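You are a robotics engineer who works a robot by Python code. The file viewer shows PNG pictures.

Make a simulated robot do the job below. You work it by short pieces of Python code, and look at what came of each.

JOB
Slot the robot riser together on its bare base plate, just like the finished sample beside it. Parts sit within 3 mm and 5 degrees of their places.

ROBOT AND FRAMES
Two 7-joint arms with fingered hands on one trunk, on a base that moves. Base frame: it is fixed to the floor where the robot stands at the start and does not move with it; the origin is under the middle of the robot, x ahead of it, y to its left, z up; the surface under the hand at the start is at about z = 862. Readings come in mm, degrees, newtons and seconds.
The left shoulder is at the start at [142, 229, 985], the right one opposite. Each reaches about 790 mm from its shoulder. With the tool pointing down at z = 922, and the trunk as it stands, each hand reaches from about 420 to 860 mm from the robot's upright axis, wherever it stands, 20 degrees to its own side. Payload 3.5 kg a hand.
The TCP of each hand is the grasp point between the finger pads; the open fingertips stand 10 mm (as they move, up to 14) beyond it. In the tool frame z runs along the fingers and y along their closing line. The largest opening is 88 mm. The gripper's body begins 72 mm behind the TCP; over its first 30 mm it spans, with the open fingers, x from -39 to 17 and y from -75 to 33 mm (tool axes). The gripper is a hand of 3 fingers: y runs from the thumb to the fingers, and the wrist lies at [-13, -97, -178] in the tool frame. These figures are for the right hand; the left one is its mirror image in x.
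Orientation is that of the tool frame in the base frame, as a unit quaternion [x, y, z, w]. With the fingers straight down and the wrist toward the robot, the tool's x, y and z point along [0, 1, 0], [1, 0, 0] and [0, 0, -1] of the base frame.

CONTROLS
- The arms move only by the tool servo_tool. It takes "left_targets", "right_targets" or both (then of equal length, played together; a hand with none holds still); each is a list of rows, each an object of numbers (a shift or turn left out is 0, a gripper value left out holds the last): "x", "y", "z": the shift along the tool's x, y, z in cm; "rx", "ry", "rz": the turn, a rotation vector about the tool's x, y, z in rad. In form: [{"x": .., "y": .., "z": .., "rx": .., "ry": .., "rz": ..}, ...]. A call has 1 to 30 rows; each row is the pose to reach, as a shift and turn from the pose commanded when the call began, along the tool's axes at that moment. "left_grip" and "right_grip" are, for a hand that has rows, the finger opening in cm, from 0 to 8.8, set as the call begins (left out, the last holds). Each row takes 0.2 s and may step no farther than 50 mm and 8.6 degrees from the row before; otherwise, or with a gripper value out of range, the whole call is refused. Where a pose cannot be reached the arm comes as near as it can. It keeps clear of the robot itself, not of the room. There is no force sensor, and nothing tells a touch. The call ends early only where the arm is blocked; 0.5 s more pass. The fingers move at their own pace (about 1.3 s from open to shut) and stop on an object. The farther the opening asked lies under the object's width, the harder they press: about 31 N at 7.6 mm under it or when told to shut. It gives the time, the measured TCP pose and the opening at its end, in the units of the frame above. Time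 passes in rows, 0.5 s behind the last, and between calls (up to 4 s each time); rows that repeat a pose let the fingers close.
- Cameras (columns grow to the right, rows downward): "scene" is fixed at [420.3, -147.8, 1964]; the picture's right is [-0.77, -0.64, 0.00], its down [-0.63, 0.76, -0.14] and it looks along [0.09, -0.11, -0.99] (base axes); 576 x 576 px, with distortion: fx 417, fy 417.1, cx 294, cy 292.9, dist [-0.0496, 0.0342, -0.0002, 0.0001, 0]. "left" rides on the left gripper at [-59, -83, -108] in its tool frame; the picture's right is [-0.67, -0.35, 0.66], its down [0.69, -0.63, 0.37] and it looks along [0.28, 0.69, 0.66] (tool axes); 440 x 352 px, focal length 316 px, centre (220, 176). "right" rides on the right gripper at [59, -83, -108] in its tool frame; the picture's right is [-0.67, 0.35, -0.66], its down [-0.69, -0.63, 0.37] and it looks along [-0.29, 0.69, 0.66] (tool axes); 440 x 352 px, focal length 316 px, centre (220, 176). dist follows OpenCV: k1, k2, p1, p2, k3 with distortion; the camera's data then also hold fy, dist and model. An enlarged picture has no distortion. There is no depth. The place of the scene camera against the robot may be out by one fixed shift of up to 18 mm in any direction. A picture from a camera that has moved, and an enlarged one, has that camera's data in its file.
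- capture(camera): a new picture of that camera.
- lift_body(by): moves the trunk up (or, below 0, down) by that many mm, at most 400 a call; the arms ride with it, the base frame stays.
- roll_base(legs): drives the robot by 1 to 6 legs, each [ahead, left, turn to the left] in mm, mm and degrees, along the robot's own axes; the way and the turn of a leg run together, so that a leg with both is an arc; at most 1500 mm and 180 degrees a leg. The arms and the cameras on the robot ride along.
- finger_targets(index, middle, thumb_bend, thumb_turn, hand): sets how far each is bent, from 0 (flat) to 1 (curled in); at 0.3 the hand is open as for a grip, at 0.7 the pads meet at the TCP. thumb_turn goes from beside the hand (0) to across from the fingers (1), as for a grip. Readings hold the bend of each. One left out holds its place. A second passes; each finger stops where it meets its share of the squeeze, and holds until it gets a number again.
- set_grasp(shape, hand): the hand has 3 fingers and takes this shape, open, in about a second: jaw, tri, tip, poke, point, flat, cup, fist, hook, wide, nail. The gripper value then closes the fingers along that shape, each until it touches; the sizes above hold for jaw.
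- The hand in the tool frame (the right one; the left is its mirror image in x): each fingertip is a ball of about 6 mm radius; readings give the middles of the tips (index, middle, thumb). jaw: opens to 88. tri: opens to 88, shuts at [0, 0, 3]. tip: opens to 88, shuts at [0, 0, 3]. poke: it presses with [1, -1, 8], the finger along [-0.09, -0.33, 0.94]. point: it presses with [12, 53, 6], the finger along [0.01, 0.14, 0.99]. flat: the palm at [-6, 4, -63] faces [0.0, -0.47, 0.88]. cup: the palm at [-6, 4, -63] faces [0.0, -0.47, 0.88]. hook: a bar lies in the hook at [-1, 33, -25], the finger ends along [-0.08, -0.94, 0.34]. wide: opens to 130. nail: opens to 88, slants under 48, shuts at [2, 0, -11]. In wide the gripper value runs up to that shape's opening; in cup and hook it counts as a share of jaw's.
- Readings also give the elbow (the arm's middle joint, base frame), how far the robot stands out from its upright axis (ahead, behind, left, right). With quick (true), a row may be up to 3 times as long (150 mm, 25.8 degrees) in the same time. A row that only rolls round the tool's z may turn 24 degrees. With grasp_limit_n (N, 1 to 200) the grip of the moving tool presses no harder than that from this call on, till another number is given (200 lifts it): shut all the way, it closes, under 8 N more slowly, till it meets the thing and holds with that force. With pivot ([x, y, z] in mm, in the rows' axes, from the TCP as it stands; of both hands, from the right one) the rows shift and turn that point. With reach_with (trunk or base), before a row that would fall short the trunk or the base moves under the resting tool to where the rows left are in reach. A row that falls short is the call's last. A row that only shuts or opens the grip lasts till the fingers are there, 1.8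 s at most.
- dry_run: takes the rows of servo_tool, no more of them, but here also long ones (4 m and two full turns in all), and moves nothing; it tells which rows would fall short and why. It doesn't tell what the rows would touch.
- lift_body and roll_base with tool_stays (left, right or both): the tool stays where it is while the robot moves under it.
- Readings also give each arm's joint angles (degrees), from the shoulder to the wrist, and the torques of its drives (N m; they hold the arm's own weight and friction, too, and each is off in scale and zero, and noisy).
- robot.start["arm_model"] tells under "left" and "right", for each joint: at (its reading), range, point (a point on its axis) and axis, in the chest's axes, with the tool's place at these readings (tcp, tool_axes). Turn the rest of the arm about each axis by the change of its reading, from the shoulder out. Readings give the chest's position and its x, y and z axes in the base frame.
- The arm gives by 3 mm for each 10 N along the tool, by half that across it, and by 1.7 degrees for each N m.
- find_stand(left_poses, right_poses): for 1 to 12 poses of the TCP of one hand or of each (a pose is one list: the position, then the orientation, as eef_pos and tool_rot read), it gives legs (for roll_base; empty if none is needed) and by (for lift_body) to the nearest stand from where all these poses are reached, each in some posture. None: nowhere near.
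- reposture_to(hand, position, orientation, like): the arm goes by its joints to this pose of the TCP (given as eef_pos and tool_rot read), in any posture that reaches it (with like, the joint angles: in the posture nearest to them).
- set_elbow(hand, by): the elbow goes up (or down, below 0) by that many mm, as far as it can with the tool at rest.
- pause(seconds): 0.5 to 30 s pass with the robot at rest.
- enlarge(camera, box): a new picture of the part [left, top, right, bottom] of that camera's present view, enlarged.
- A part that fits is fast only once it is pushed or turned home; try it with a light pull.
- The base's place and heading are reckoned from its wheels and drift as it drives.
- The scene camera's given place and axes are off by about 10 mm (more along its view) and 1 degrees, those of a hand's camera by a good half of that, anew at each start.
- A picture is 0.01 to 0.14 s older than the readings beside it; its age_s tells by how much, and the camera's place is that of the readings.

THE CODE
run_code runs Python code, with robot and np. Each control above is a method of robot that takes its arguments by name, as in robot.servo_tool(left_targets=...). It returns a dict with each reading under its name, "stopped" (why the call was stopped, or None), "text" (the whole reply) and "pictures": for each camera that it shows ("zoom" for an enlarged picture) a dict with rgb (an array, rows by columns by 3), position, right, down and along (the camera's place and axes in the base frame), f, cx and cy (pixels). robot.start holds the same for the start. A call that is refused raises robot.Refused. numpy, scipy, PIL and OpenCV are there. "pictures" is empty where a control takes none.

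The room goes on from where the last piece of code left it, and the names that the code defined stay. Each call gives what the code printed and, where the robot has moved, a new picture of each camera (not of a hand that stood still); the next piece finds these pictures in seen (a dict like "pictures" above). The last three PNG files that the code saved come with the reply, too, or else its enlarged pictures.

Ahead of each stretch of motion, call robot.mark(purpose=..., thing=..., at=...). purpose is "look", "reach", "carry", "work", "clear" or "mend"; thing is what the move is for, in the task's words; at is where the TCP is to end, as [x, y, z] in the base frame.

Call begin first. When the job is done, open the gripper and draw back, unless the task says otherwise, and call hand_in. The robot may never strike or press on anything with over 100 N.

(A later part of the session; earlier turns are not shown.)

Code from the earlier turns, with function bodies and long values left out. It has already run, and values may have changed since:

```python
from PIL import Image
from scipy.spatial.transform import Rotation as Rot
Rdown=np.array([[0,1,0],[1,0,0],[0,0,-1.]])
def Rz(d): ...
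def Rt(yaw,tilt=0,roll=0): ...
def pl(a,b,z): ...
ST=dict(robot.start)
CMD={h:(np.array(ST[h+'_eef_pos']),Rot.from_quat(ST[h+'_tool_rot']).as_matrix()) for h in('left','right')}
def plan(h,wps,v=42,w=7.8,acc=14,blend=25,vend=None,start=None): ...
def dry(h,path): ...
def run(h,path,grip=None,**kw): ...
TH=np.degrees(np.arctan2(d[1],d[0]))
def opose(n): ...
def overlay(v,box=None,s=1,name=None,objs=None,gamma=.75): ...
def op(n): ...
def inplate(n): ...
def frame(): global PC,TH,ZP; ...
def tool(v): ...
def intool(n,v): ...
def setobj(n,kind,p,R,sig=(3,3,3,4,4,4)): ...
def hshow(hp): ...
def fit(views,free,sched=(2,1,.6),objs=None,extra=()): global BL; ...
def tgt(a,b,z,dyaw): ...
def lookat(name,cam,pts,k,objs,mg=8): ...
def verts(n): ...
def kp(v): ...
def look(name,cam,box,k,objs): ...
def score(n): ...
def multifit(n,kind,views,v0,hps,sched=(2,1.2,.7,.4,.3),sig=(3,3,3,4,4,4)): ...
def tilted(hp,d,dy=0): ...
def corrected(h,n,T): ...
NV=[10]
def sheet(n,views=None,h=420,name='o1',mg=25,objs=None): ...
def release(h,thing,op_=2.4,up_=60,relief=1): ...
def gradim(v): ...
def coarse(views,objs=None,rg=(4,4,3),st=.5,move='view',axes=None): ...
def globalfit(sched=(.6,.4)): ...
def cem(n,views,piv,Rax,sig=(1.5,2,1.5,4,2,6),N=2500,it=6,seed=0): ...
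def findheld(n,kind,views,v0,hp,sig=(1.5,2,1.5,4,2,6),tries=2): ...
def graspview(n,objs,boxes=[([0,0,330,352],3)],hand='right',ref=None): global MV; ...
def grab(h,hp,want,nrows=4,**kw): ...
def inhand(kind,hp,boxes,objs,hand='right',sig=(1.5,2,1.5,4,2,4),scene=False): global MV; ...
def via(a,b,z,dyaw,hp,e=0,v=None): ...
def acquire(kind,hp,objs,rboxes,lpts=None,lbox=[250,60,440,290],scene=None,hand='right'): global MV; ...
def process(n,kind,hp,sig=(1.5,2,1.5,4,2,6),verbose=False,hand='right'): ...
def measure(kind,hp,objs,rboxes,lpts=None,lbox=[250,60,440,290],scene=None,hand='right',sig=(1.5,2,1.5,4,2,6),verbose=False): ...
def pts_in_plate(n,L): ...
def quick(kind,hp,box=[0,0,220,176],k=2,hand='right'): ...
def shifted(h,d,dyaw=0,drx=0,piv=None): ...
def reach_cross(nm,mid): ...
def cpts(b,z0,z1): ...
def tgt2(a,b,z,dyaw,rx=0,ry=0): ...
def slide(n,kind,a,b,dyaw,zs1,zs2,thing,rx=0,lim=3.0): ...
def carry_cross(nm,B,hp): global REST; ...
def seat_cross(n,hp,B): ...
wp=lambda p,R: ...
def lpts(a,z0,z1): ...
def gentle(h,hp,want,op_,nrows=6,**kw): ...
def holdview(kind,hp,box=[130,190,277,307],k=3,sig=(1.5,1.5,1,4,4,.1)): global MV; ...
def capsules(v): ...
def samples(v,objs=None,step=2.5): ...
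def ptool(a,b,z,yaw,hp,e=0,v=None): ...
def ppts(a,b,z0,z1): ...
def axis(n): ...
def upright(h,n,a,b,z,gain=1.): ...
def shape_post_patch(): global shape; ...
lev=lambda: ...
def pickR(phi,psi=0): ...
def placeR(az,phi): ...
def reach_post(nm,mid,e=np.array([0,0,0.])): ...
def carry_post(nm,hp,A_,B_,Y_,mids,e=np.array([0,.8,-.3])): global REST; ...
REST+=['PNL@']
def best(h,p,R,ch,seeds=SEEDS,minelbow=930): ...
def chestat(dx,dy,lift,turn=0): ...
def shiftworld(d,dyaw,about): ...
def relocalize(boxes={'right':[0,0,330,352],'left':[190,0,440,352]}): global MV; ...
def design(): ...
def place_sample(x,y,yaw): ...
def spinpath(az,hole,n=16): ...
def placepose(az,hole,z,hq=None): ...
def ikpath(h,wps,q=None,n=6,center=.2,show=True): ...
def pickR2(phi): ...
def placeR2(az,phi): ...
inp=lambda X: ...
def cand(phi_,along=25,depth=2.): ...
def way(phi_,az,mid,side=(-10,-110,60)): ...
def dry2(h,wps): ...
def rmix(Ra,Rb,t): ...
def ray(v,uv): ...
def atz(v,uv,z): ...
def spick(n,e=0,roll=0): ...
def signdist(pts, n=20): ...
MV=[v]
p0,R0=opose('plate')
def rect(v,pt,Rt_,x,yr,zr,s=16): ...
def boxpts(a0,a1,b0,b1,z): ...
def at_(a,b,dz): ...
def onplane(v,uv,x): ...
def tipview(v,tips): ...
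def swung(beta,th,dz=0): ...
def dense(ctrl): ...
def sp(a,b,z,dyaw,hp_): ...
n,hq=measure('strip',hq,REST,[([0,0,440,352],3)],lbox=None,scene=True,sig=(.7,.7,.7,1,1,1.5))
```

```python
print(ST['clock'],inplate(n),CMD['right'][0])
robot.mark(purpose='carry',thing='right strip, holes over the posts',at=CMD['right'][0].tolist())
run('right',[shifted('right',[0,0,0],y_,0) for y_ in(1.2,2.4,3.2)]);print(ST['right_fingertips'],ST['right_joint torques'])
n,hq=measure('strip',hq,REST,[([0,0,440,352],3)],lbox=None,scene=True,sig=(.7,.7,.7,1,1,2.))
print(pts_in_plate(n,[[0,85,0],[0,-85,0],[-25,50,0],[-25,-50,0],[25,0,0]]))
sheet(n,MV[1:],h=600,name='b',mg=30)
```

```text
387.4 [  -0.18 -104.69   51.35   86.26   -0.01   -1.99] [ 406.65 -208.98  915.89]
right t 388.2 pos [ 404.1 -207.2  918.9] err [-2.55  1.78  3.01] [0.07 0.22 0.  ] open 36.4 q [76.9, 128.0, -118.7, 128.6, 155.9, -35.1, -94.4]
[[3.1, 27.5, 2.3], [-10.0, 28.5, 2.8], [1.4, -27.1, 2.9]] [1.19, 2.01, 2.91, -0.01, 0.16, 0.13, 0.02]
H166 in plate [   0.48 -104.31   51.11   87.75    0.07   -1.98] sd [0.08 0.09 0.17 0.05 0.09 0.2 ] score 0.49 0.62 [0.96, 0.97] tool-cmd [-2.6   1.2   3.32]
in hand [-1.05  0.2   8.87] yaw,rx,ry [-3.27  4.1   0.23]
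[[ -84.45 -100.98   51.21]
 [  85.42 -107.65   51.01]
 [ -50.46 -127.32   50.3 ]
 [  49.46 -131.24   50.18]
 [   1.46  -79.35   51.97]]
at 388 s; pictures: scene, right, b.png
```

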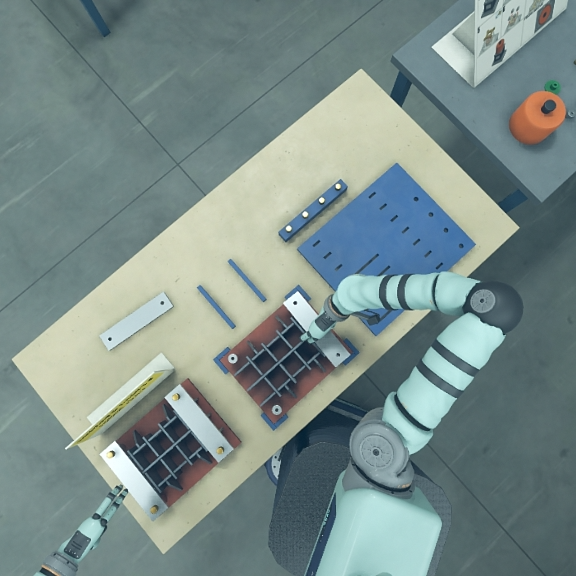

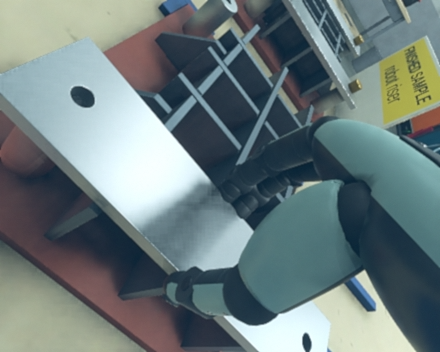

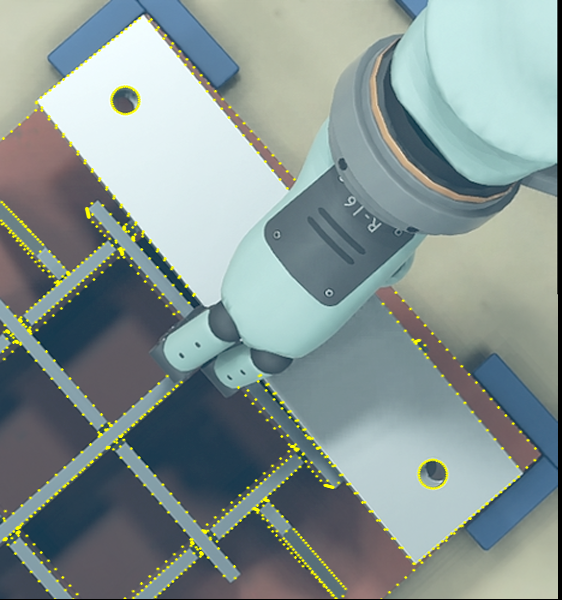

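```python
run('right',[shifted('right',[-.15,-.35,0],1.0,0),shifted('right',[-.3,-.7,0],1.9,0)]);print(ST['right_fingertips'],ST['right_joint torques'])
n,hq=measure('strip',hq,REST,[([0,0,440,352],3)],lbox=None,scene=True,sig=(.7,.7,.7,1,1,2.))
print(pts_in_plate(n,[[0,85,0],[0,-85,0],[-25,50,0],[-25,-50,0],[25,0,0]]))
sheet(n,MV[1:],h=600,name='b',mg=30)
```

```text
right t 388.7 pos [ 404.4 -207.   918.9] err [-1.84  2.62  3.01] [ 0.11  0.08 -0.4 ] open 36.6 q [77.1, 127.6, -118.6, 128.1, 155.9, -36.4, -94.9]
[[3.1, 27.5, 2.3], [-10.5, 29.6, 3.0], [-0.3, -27.2, 2.9]] [0.71, 2.15, 2.23, 0.16, 0.04, -0.05, -0.01]
H167 in plate [   1.81 -104.01   51.49   91.49    0.08   -1.67] sd [0.08 0.08 0.16 0.06 0.09 0.19] score 0.49 0.65 [0.98, 0.97] tool-cmd [-1.97  1.89  3.67]
in hand [-2.23  0.26  8.93] yaw,rx,ry [-0.99  4.37  0.17]
[[ -83.16 -106.21   51.61]
 [  86.78 -101.8    51.37]
 [ -47.52 -130.29   50.83]
 [  52.44 -127.69   50.69]
 [   1.16  -79.02   52.22]]
at 389 s; pictures: scene, b.png
```

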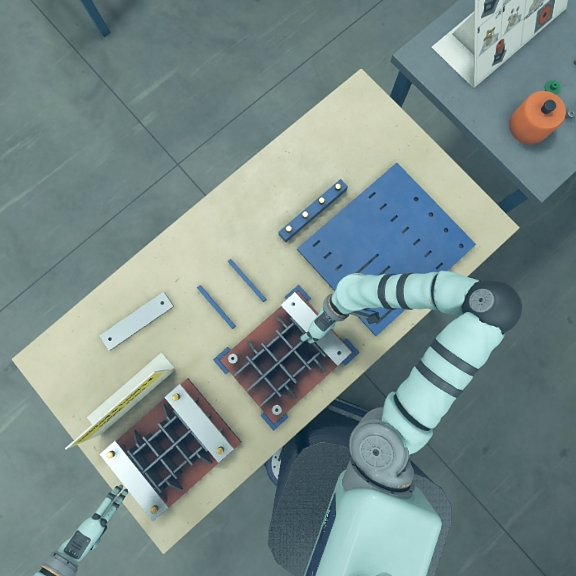

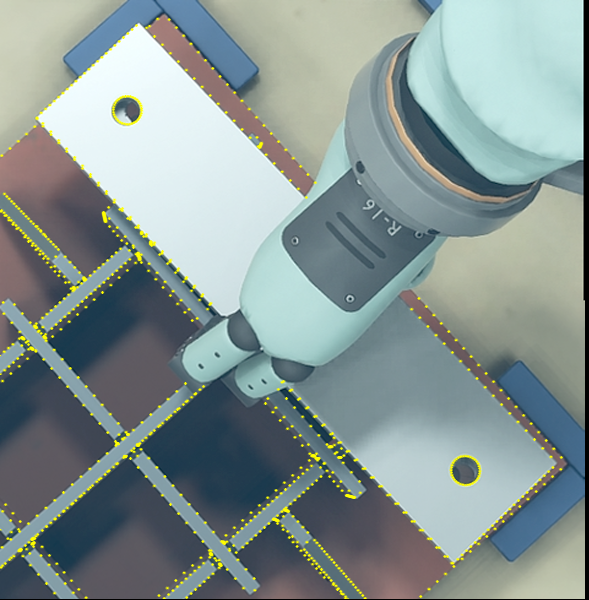

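```python
T1=shifted('right',[-1.6,-.9,-.3],-1.0,0);T2=shifted('right',[-1.6,-.9,-2],-1.0,0);T3=shifted('right',[-1.6,-.9,1.5],-1.0,0)
run('right',[T1,T2])
robot.mark(purpose='clear',thing='right strip',at=T3[0].tolist())
run('right',[T2,T2,T3],grip=5.8);print(ST['right_fingertips'],ST['right_joint torques'])
n,hq=measure('strip',(hq[0]+[0,0,2.5],hq[1]),REST,[([0,0,440,352],3)],lbox=None,scene=True,sig=(1.5,1.5,1.5,1,2,2.))
print(pts_in_plate(n,[[0,85,0],[0,-85,0],[-25,50,0],[-25,-50,0],[25,0,0]]))
sheet(n,MV[1:],h=600,name='b',mg=30)
```

```text
right t 389.5 pos [ 404.2 -205.9  919.2] err [-0.31  4.34  5.31] [ 0.5   0.19 -0.19] open 36.6 q [77.3, 127.8, -119.2, 128.3, 156.6, -35.9, -95.3]
right t 391.5 pos [ 403.5 -207.3  919.9] err [-1.01  2.94  2.51] [ 0.26  0.09 -0.2 ] open 59.8 q [77.0, 128.1, -118.7, 128.5, 156.1, -36.1, -94.7]
[[5.2, 34.9, 2.5], [-10.5, 34.6, 4.3], [-0.1, -35.6, 3.8]] [1.16, 2.27, 2.54, -0.07, 0.27, 0.03, 0.01]
H168 in plate [   1.95 -105.27   50.29   92.05    0.05    0.16] sd [0.08 0.08 0.15 0.05 0.09 0.19] score 0.54 0.61 [1.0, 1.0] tool-cmd [-1.68  2.6   2.49]
in hand [-3.57 -0.84 10.51] yaw,rx,ry [0.1  4.15 2.2 ]
[[ -83.   -108.32   50.35]
 [  86.89 -102.23   50.22]
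 [ -47.13 -132.05   50.39]
 [  52.81 -128.46   50.31]
 [   1.05  -80.29   50.22]]
at 391 s; pictures: scene, right, b.png
```

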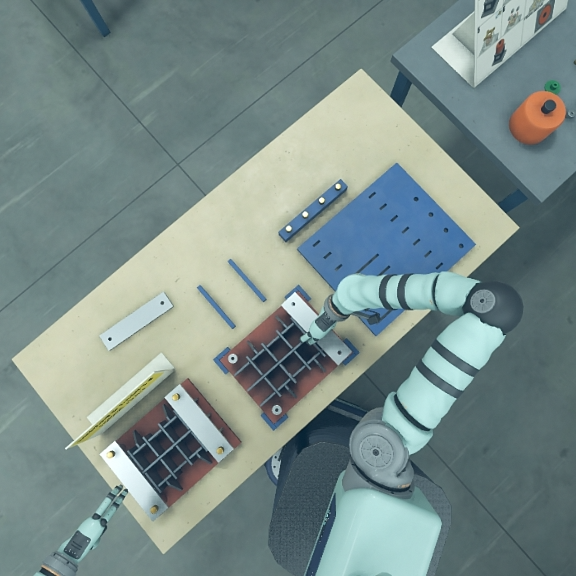

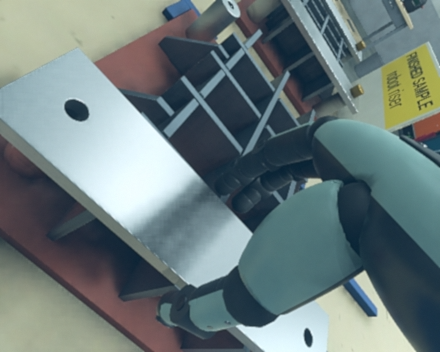

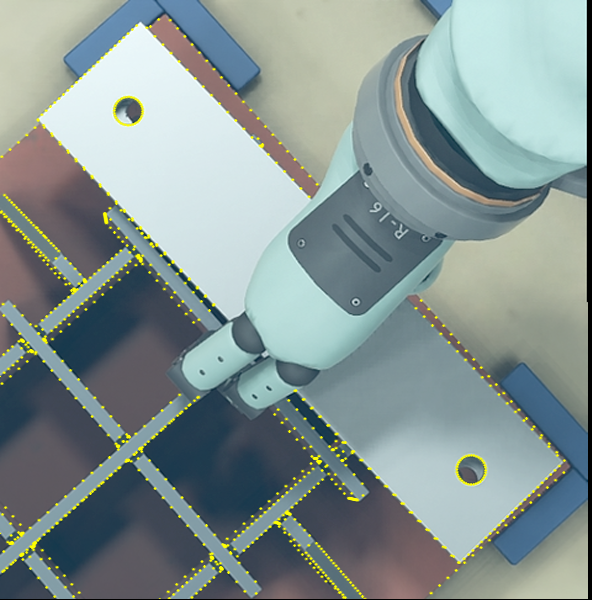

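```python
setobj('SR','strip',*opose(n))
def sline(nm,a):
    P=np.array(pts_in_plate(nm,[[0,85,0],[0,-85,0]]));return np.interp(a,np.sort(P[:,0]),P[np.argsort(P[:,0]),1])
def smeas(nm,scene=True,sig=(1.5,1.5)):
    NV[0]+=1;o=[x for x in REST if x!=nm]+[nm];ref=[x for x in o if x=='plate' or x.endswith('@')]
    rv=look(f'r{NV[0]}_0','right',[0,0,440,352],3,o);vs=[rv]+([lookat(f's{NV[0]}','scene',verts('plate'),6,o,mg=2)] if scene else [])
    coarse([rv],ref,(4,4,4));fit([rv],kp(rv),(1.5,.8,.4),objs=ref)
    cem(nm,vs,opose(nm)[0],R0,(sig[0],sig[0],.1,.05,.05,sig[1]));ks=[f'{nm}.{k}' for k in('x','y','yaw')]
    fit(vs,ks+kp(rv),(.8,.5,.35),objs=ref+[nm]);global MV;MV=vs
    pt,Rt_=tool(rv);P=np.array(pts_in_plate(nm,[[0,85,0],[0,-85,0]]))
    print(nm,inplate(nm),'holes',P[:,:2].ravel(),'score',round(score(nm),2),'TCP',inp(pt),'tool-cmd',(pt-CMD['right'][0])@R0);return P,inp(pt)
p0,R0=opose('plate');inp=lambda X:(np.array(X)-opose('plate')[0])@opose('plate')[1]
pt,Rt_=tool(MV[0]);e0=pt-CMD['right'][0];print(inp(pt))
Rp=Rt(TH+90,-3,0);bS=sline('SR',-46)
def tp(a,b,z): return tgt(a,b,z,0)[0]-e0
W=[(tp(-20,bS+1.0,62.5),Rp,12),(tp(-46,bS+.5,61.2),Rp,12),(tp(-46,bS+5.2,61.2),Rp,2)]
path=plan('right',W,blend=2);print(len(path),inp(Rp@[0,-35,3]+p0))
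if dry('right',path):
    robot.mark(purpose='work',thing='right strip, near hole over its post',at=W[-1][0].tolist())
    run('right',path);print(ST['right_fingertips'],ST['right_elbow'])
    P,tc=smeas('SR');print(sline('SR',-46))
    sheet('SR',MV[1:],h=600,name='b',mg=30)
```

```text
[  -2.38 -104.95   60.53]
8 [  0.   -34.79  -4.83]
dry 8 every row is in reach
right t 393.3 pos [ 359.3 -199.   921.1] err [-2.75  0.81  3.04] [-0.12  0.04 -0.21] open 59.8 q [74.0, 132.6, -120.3, 134.1, 155.0, -35.9, -93.8]
[[5.2, 34.9, 2.5], [-10.5, 34.6, 4.3], [-0.1, -35.6, 3.8]] [177.1, -385.4, 1307.2]
SR [   1.85 -105.27   50.24   92.03    0.04    0.16] holes [ -83.09 -108.28   86.8  -102.26] score 0.5 TCP [ -46.72 -104.67   61.16] tool-cmd [-2.81 -0.6   2.45]
-106.96883247045626
at 393 s; pictures: scene, right, b.png
```

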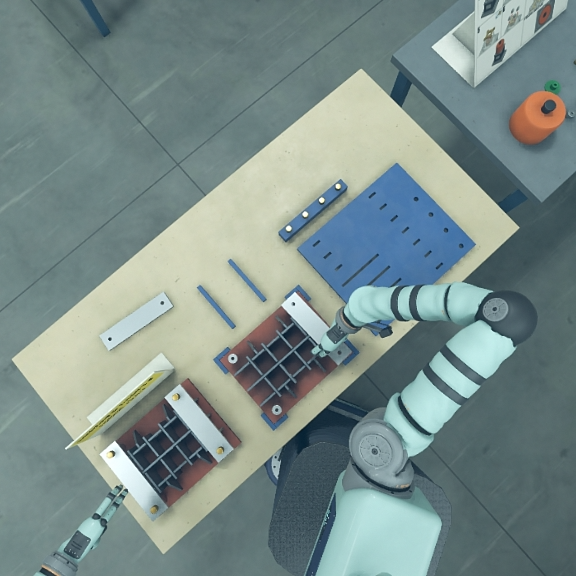

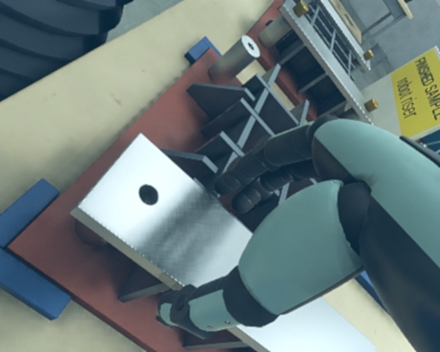

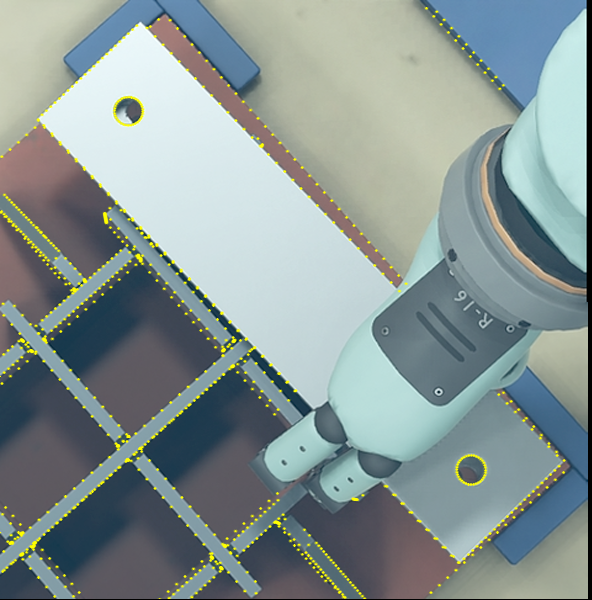

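```python
run('right',[shifted('right',[0,d,0]) for d in(1.7,3.2,4.5)])
P,tc=smeas('SR');print(sline('SR',-46))
sheet('SR',MV[1:],h=600,name='b',mg=30)
```

```text
right t 394.3 pos [ 361.5 -194.   921.1] err [-1.3   1.37  3.04] [-0.12  0.04 -0.21] open 60.1 q [73.7, 131.7, -119.8, 134.7, 154.1, -34.4, -93.0]
SR [   1.91 -104.97   50.2    91.79    0.04    0.15] holes [ -83.05 -107.63   86.87 -102.31] score 0.51 TCP [-46.2  -99.13  60.47] tool-cmd [-2.29  0.45  1.76]
-106.46997049059182
at 394 s; pictures: scene, right, b.png
```

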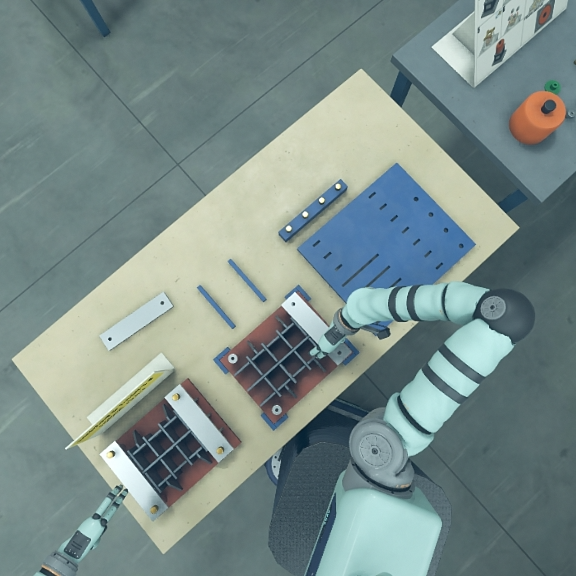

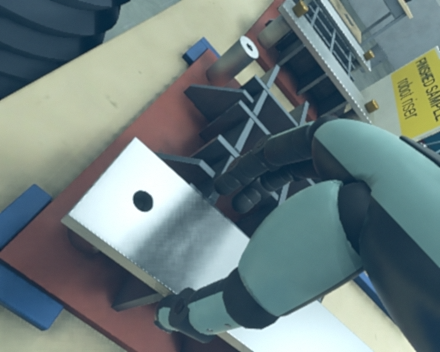

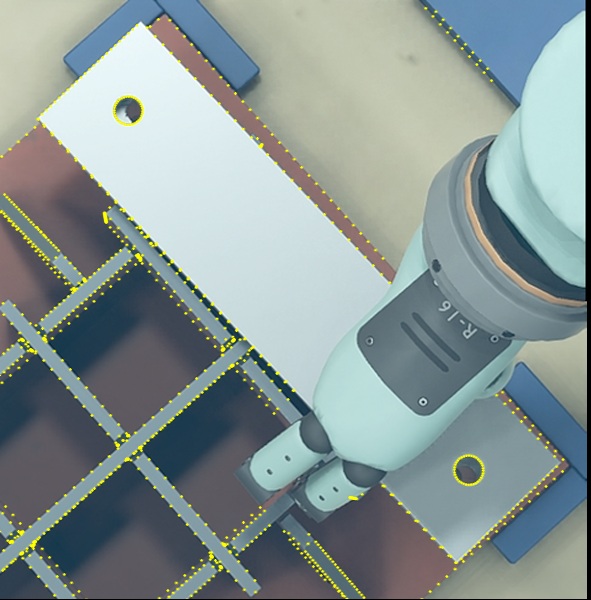

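```python
run('right',[shifted('right',[0,d,0]) for d in(1.0,2.0)])
P,tc=smeas('SR');print(sline('SR',-46))
sheet('SR',MV[1:],h=600,name='b',mg=30)
```

```text
right t 395.0 pos [ 360.7 -192.4  919.7] err [-2.44  1.    1.64] [-0.24  0.05 -0.21] open 57.5 q [73.5, 131.6, -119.4, 135.0, 153.8, -34.1, -92.6]
SR [   2.35 -102.46   50.18   89.84    0.06    0.15] holes [ -82.65 -102.22   87.35 -102.69] score 0.53 TCP [-45.95 -96.99  61.11] tool-cmd [-2.05  0.58  2.4 ]
-102.32420971214589
at 395 s; pictures: scene, b.png
```

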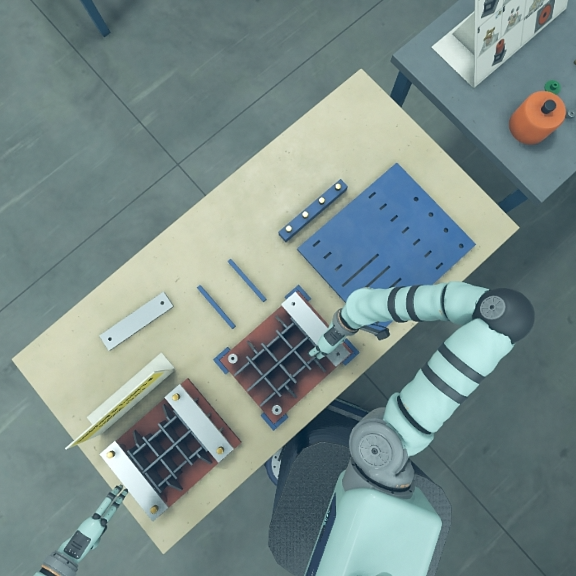

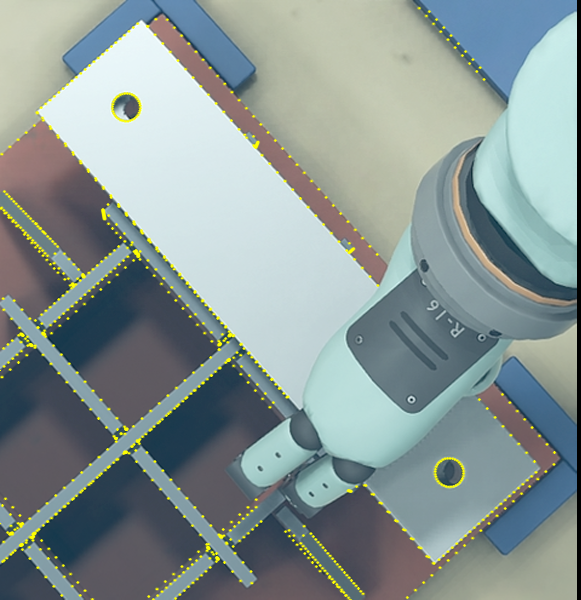

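```python
pt,Rt_=tool(MV[0]);e0=pt-CMD['right'][0]
ipS=inplate('SR')
W=[(tp(-40,ipS[1],62.5),Rp,6),(tp(ipS[0]-1.5,ipS[1],61.6),Rp,14),(tp(ipS[0]-2,ipS[1],60.6),Rp,3)]
path=plan('right',W,blend=2);print(len(path))
if dry('right',path):
    robot.mark(purpose='work',thing='right strip, holes over the posts',at=tgt(-2,-105,60.6,0)[0].tolist())
    run('right',path);print(ST['right_fingertips'],ST['right_elbow'],ST['right_joint torques'])
    P,tc=smeas('SR')
    sheet('SR',MV[1:],h=600,name='b',mg=30)
```

```text
6
dry 6 every row is in reach
right t 396.6 pos [ 406.9 -204.3  920. ] err [-0.96  2.26  2.45] [-0.12  0.04 -0.21] open 57.7 q [76.6, 126.1, -117.6, 126.4, 158.9, -38.8, -90.7]
[[5.2, 34.9, 2.5], [-10.5, 34.6, 4.3], [0.0, -34.5, 3.5]] [211.7, -384.2, 1297.8] [0.79, 2.6, 2.56, 0.0, 0.17, -0.03, 0.02]
SR [   2.41 -102.48   50.22   89.84    0.05    0.14] holes [ -82.59 -102.25   87.41 -102.72] score 0.54 TCP [   0.5  -102.25   60.96] tool-cmd [-1.9   0.79  2.76]
at 397 s; pictures: scene, right, b.png
```

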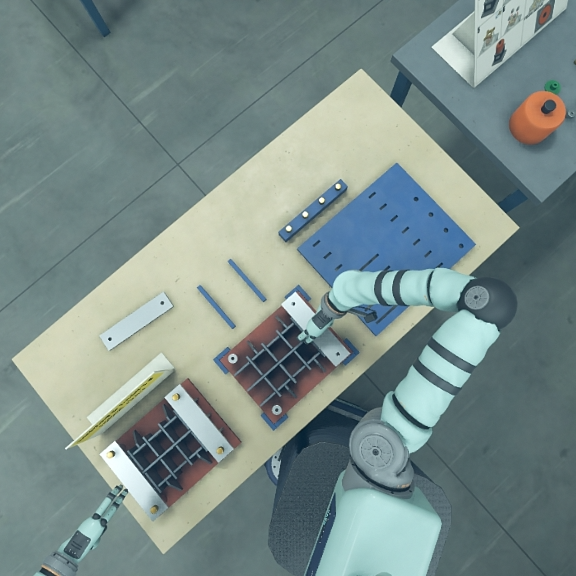

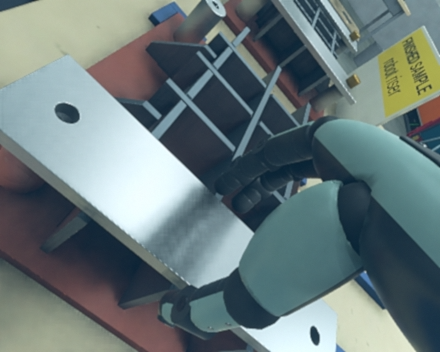

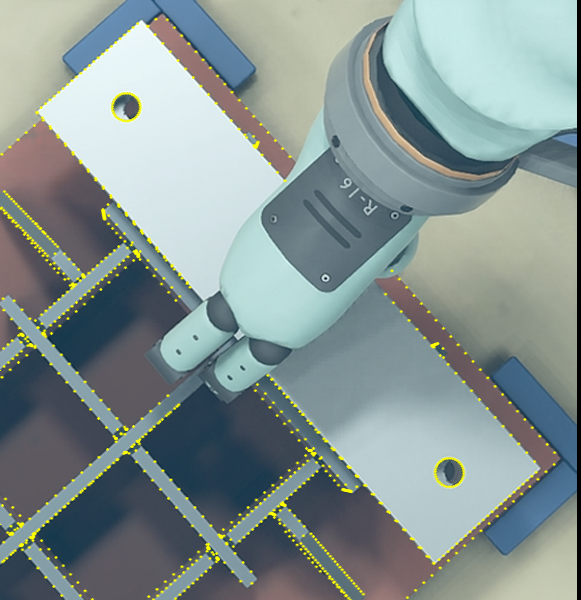

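```python
T=shifted('right',[0,0,-.7])
run('right',[T]*5,grip=4.2,grasp_limit_n=10);print(ST['right_fingertips'],ST['right_bend'],ST['right_joint torques'])
P,tc=smeas('SR')
sheet('SR',MV[1:],h=600,name='b',mg=30)
```

```text
right t 398.1 pos [ 406.7 -204.9  919.7] err [-1.16  1.66  2.85] [-0.11  0.16 -0.32] open 44.5 q [76.6, 125.8, -117.8, 126.3, 158.9, -38.6, -90.9]
[[4.7, 27.1, 2.8], [-10.4, 28.4, 2.9], [-0.4, -28.9, 2.3]] [0.5, 0.49, 0.5, 1.0] [1.49, 2.48, 2.66, -0.19, 0.32, 0.03, 0.03]
SR [   2.41 -102.5    50.26   89.84    0.03    0.14] holes [ -82.59 -102.26   87.41 -102.74] score 0.53 TCP [   0.78 -102.15   59.77] tool-cmd [-1.61  0.89  2.27]
at 398 s; pictures: scene, right, b.png
```

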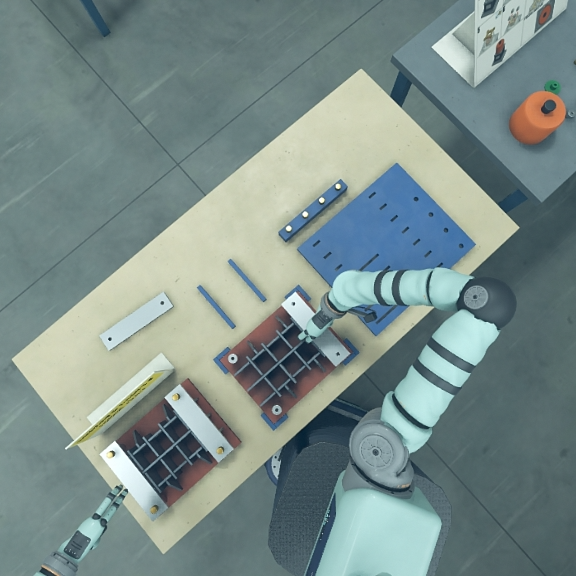

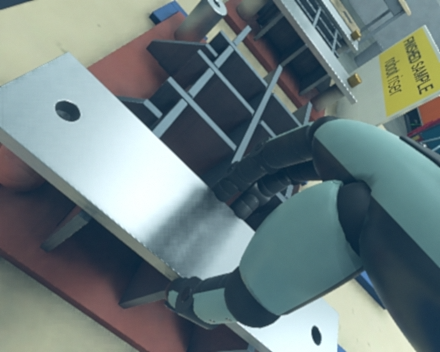

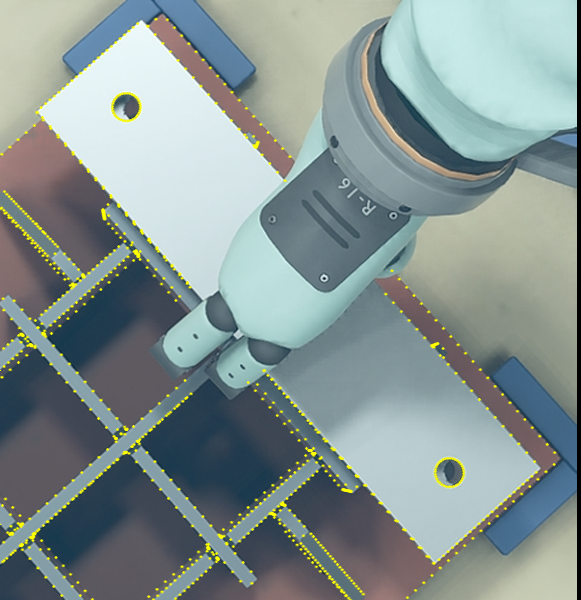

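```python
run('right',[shifted('right',[-3.0*t,-3.2*t,0]) for t in(.35,.7,1)]);print(ST['right_fingertips'],ST['right_bend'],ST['right_joint torques'])
P,tc=smeas('SR')
sheet('SR',MV[1:],h=600,name='b',mg=30)
```

```text
right t 399.0 pos [ 402.9 -206.   918.1] err [-1.47  3.21  1.25] [-0.12  0.04 -0.32] open 44.6 q [76.6, 126.6, -118.3, 126.5, 159.2, -38.9, -91.7]
[[4.7, 27.1, 2.8], [-10.4, 28.4, 2.9], [-0.4, -28.9, 2.3]] [0.5, 0.49, 0.5, 1.0] [0.89, 2.63, 2.59, -0.17, 0.17, -0.33, 0.08]
SR [  -0.51 -105.45   50.29   90.16    0.04    0.13] holes [ -85.51 -105.68   84.49 -105.22] score 0.53 TCP [  -2.64 -105.04   59.7 ] tool-cmd [-2.03  1.2   2.2 ]
at 399 s; pictures: scene, right, b.png
```

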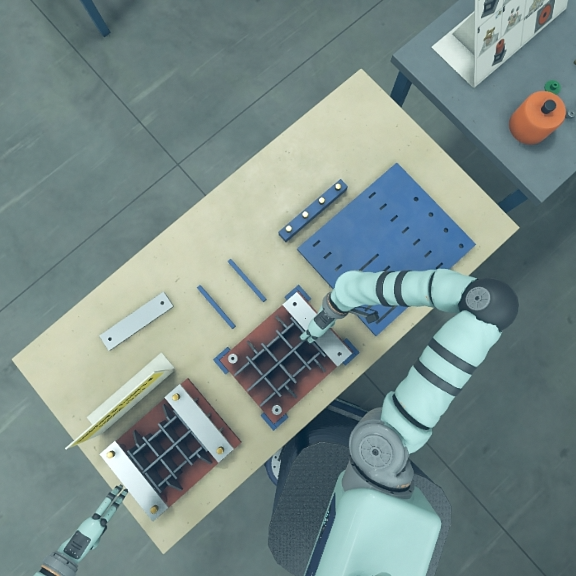

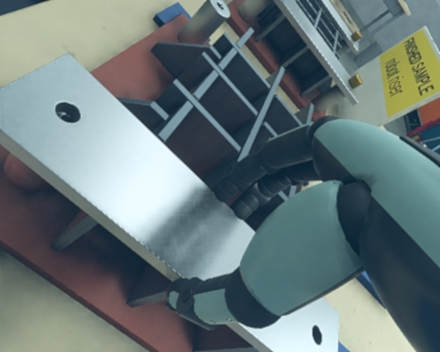

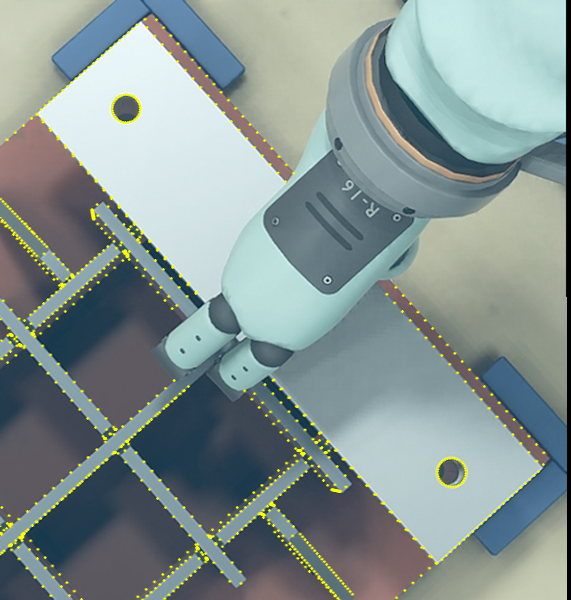

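```python
p,R=CMD['right'];pL,RL_=opose('SL');yawL=np.degrees(np.arctan2(RL_[1,0],RL_[0,0]))
RE=Rt(yawL,0,0);gE=np.r_[(pL+RL_@[0,-89,0])[:2],ZP-10+10.8]
W=[(p+[0,0,28],R,14),(pl(120,-40,ZP+95),Rt(TH+55,0,0)),(gE+[-25,-25,55],RE),(gE+[0,0,22],RE,20)]
path=[(p,R)]*2+plan('right',W,blend=25);print(len(path))
if dry('right',path):
    robot.mark(purpose='clear',thing='right strip',at=W[0][0].tolist())
    run('right',path[:4],grip=5.9)
    robot.mark(purpose='reach',thing='left strip, by its right end',at=gE.tolist())
    run('right',path[4:],grasp_limit_n=200);print(ST['right_elbow'],ST['right_fingertips'])
    NV[0]+=1;v=lookat(f's{NV[0]}','scene',verts('plate'),6,REST+['SR'],mg=2)
    fit([v],['SR.x','SR.y','SR.yaw'],(.8,.5,.35),objs=['SR']);print('SR',inplate('SR'))
    setobj('SR@','strip',*opose('SR'),sig=(1.5,1.5,.3,1.5,.2,.2));REST.append('SR@');REST.remove('SL')
    n,hq=holdview('strip',(np.array([89,0,33.]),Rdown.T),box=[0,0,440,352],k=3,sig=(2.5,2.5,2,.3,.3,1));print(inplate(n))
    Image.fromarray(overlay(MV[0],[0,0,1320,1056],.7)).save('a.png');sheet('SR',[v],h=600,name='b',mg=30)
```

```text
21
dry 21 every row is in reach
right t 401.3 pos [ 405.5 -204.7  942. ] err [0.03 4.13 3.2 ] [-0.1   0.03 -0.03] open 58.7 q [75.5, 129.7, -113.0, 128.2, 158.1, -42.7, -85.9]
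right t 405.8 pos [772.9  -5.5 884.2] err [-1.13  1.85  2.06] [ 0.04  0.32 -0.05] open 58.7 q [70.2, 51.2, -73.1, 68.4, 68.1, -74.9, 100.0]
[472.2, -183.6, 1141.3] [[5.4, 35.9, 3.9], [-9.5, 36.2, 2.9], [0.6, -35.4, 1.8]]
SR [  -0.56 -105.45   50.29   90.16    0.04    0.13]
score 0.64 [0.38 0.42 0.75 0.22 0.34 0.51]
in hand [89.87 -0.61 29.31] yaw,rx,ry [-0.1   0.1   2.66]
[339.   246.45  -4.45  -6.43  -0.01   2.97]
at 406 s; pictures: scene, right, a.png, b.png
```

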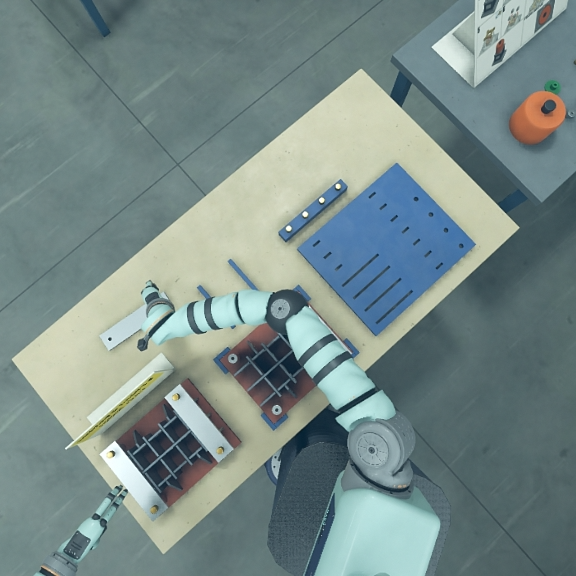

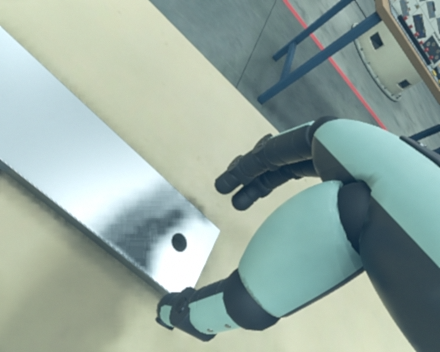

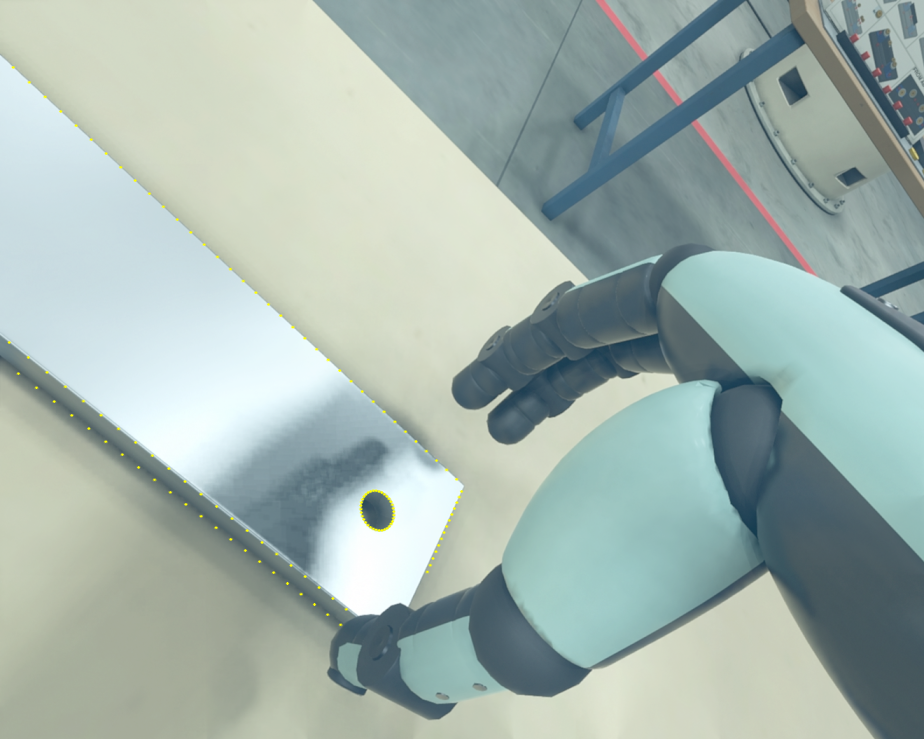

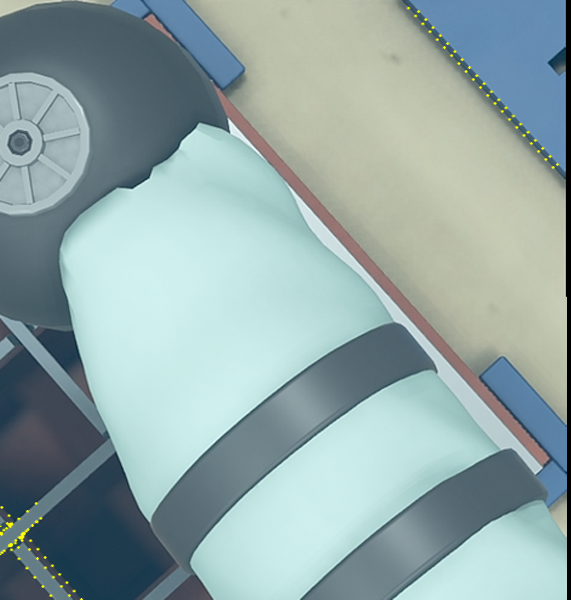

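```python
v=MV[0];setobj('SL','strip',np.r_[opose('SL')[0][:2],ZP-9.9],opose('SL')[1],sig=(3,3,.3,1.5,.1,.1));v['objs']=REST+['SL']
cem('SL',[v],opose('SL')[0],np.eye(3),(2.5,2.5,.3,.05,.05,.8));setobj('SL','strip',*opose('SL'),sig=(3,3,.4,1.5,.1,.1))
sd=fit([v],op('SL'),(.8,.5,.35),objs=['SL']);print(inplate('SL'),score('SL'));hq=intool('SL',v);hshow(hq)
Image.fromarray(overlay(v,[0,0,1320,1056],.7)).save('a.png')
p,R=CMD['right'];e=Rot.from_matrix(Rdown@hq[1]).as_euler('ZXY',degrees=True)
pe=hq[0]+hq[1]@[0,-87,0];print(pe)
if score('SL')>.4 and 31<pe[2]<37:
    R2=Rz(e[0])@R;g=p+R@pe-R2@[0,-.3,10.7]
    run('right',plan('right',[(g,R2,10)]));print(ST['right_fingertips'],ST['right_joint torques'])
    NV[0]+=1;v=look(f'r{NV[0]}_0','right',[0,0,440,352],3,REST+['SL']);coarse([v],['SL'],(3,3,2));fit([v],kp(v),(1,.6,.4),objs=['SL']);hq=intool('SL',v);hshow(hq);print(score('SL'))
    Image.fromarray(overlay(v,[0,0,1320,1056],.7)).save('b.png')
```

```text
[341.97 244.    -9.45  -6.42  -0.    -0.07] 0.5520087206370448
in hand [87.78  2.64 34.29] yaw,rx,ry [-0.09  0.11 -0.38]
[ 0.78  2.5  34.45]
right t 406.6 pos [776.6  -6.3 860. ] err [-0.33  1.07  1.62] [-0.05  0.25  0.04] open 58.7 q [68.5, 48.8, -73.4, 64.4, 65.6, -71.4, 98.7]
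[[5.4, 35.9, 3.9], [-9.5, 36.2, 2.9], [0.6, -35.4, 1.8]] [9.17, 4.74, 3.05, 0.3, -0.08, -0.11, 0.02]
in hand [87.99 -0.96 10.5 ] yaw,rx,ry [-0.1   0.08 -0.41]
0.5637141835858824
at 407 s; pictures: scene, right, a.png, b.png
```

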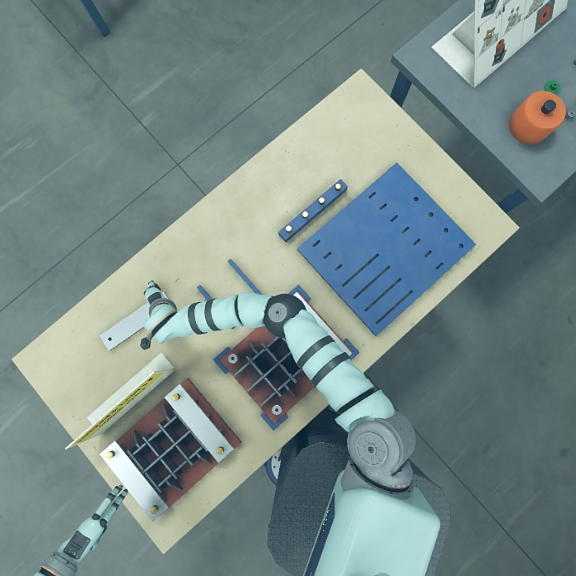

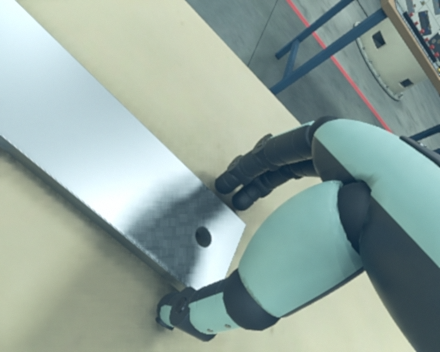

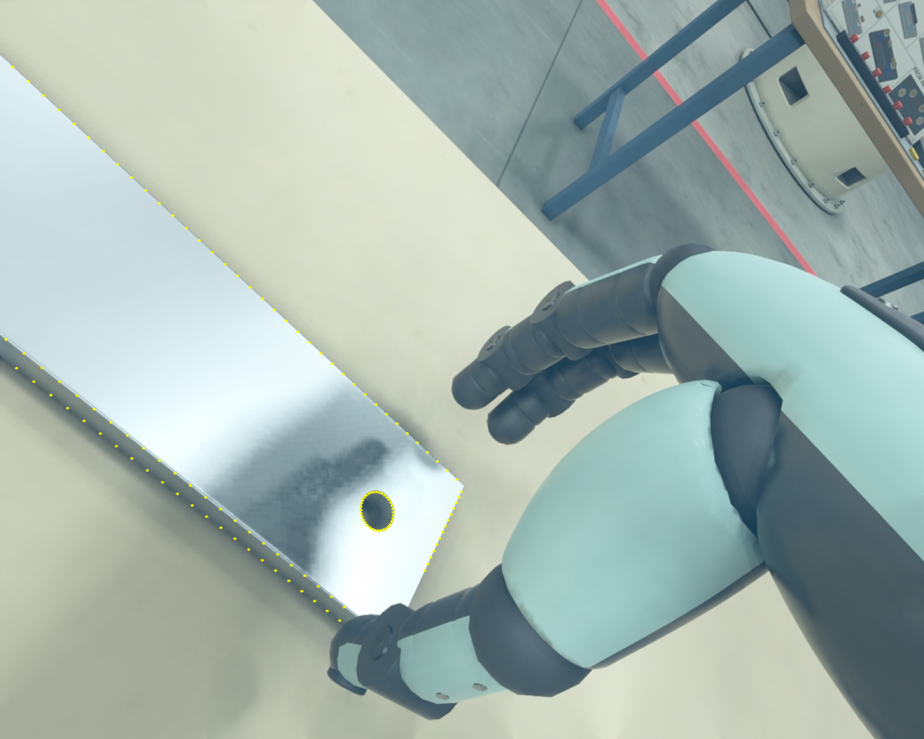

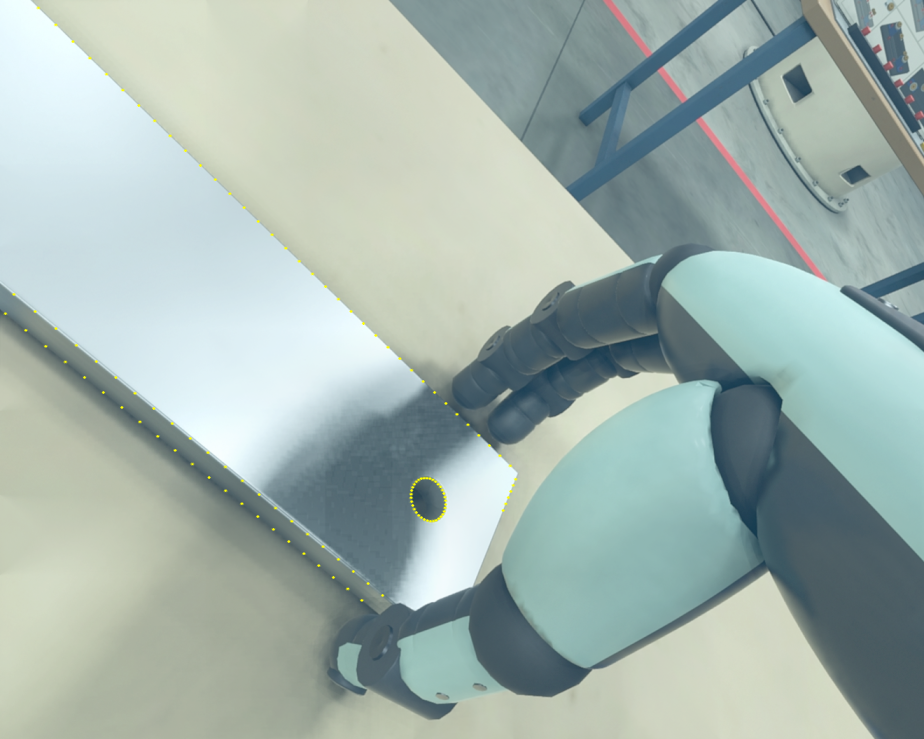

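```python
p,R=CMD['right'];p=p+R@[0,-.6,.4]
run('right',[(p,R)]*6,grip=0);print(ST['right_fingertips'],ST['right_bend'],ST['right_joint torques'])
pL,RL_=opose('SL');pE=pL+RL_@[0,105,0];y0=inplate('SL')[3]
def pulled(beta,th,s,dz=0):
    D1=RL_@Rot.from_euler('x',-beta,degrees=True).as_matrix()@RL_.T;D2=Rz(th)
    q=pE+D2@D1@(p-pE)-s*(Rz(-11.7-y0)@RL_[:,1]);return q+[0,0,dz],D2@D1@R
tF=-11.7-y0
ctrl=[(0,0,0,1.5),(.5,0,0,2.5),(1.5,0,0,2.5),(3,.1*tF,0,2.5),(4.5,.35*tF,1,2.5),(5.7,.7*tF,5,2.5),(6.2,.95*tF,14,2.5),(6.2,tF,28,2.5),(6.2,tF,47,2.5),(6.2,tF,69,2.5),(6.2,tF,91,2.5),(6.2,tF,111,2.5),(6.1,tF,126,2.5),(5.7,tF,134,2),(5.0,tF,135,1.),(4.35,tF,135,-.5)]
path=[pulled(*c) for c in ctrl];print(inp(path[-1][0]))
if ST['right_bend'][2]>.53 and dry('right',path):
    robot.mark(purpose='carry',thing='left strip, its right end onto the rest bar',at=path[-1][0].tolist())
    run('right',path);print(ST['right_fingertips'],ST['right_bend'],ST['right_joint torques'],ST['right_elbow'])
    n,hq=holdview('strip',(np.array([88,0,10.9]),Rdown.T),box=[0,0,440,352],k=3,sig=(1.5,1.5,1,.6,.6,2));print(inplate(n))
    Image.fromarray(overlay(MV[0],[0,0,1320,1056],.7)).save('a.png')
```

```text
right t 408.3 pos [775.2  -5.  859.6] err [-1.16  2.21  1.62] [0.02 0.16 0.04] open 36.9 q [68.4, 48.8, -73.4, 64.5, 65.5, -71.4, 98.7]
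[[3.5, 28.2, 2.8], [-8.2, 29.0, 3.1], [0.4, -28.5, 3.0]] [0.5, 0.5, 0.55, 1.0] [9.49, 5.15, 3.23, -0.19, -0.17, -0.17, 0.01]
[287.39  27.1   12.92]
dry 16 every row is in reach
right t 412.0 pos [ 708.5 -124.8  874.8] err [-2.15  1.31  2.59] [ 0.06 -0.01  0.05] open 36.3 q [62.1, 71.2, -74.4, 90.9, 66.8, -78.3, 109.8]
[[3.5, 28.2, 2.8], [-8.9, 27.4, 3.6], [0.4, -28.5, 3.0]] [0.5, 0.5, 0.55, 1.0] [8.1, 6.11, 4.4, 0.13, -0.46, -0.08, 0.02] [428.8, -280.9, 1163.9]
score 0.7 [0.32 0.47 0.59 0.24 0.33 0.47]
in hand [86.96  1.45 11.38] yaw,rx,ry [-0.71 -0.09 -0.52]
[305.22 111.    -1.68 -12.29  -4.31  -0.39]
at 412 s; pictures: scene, right, a.png
```

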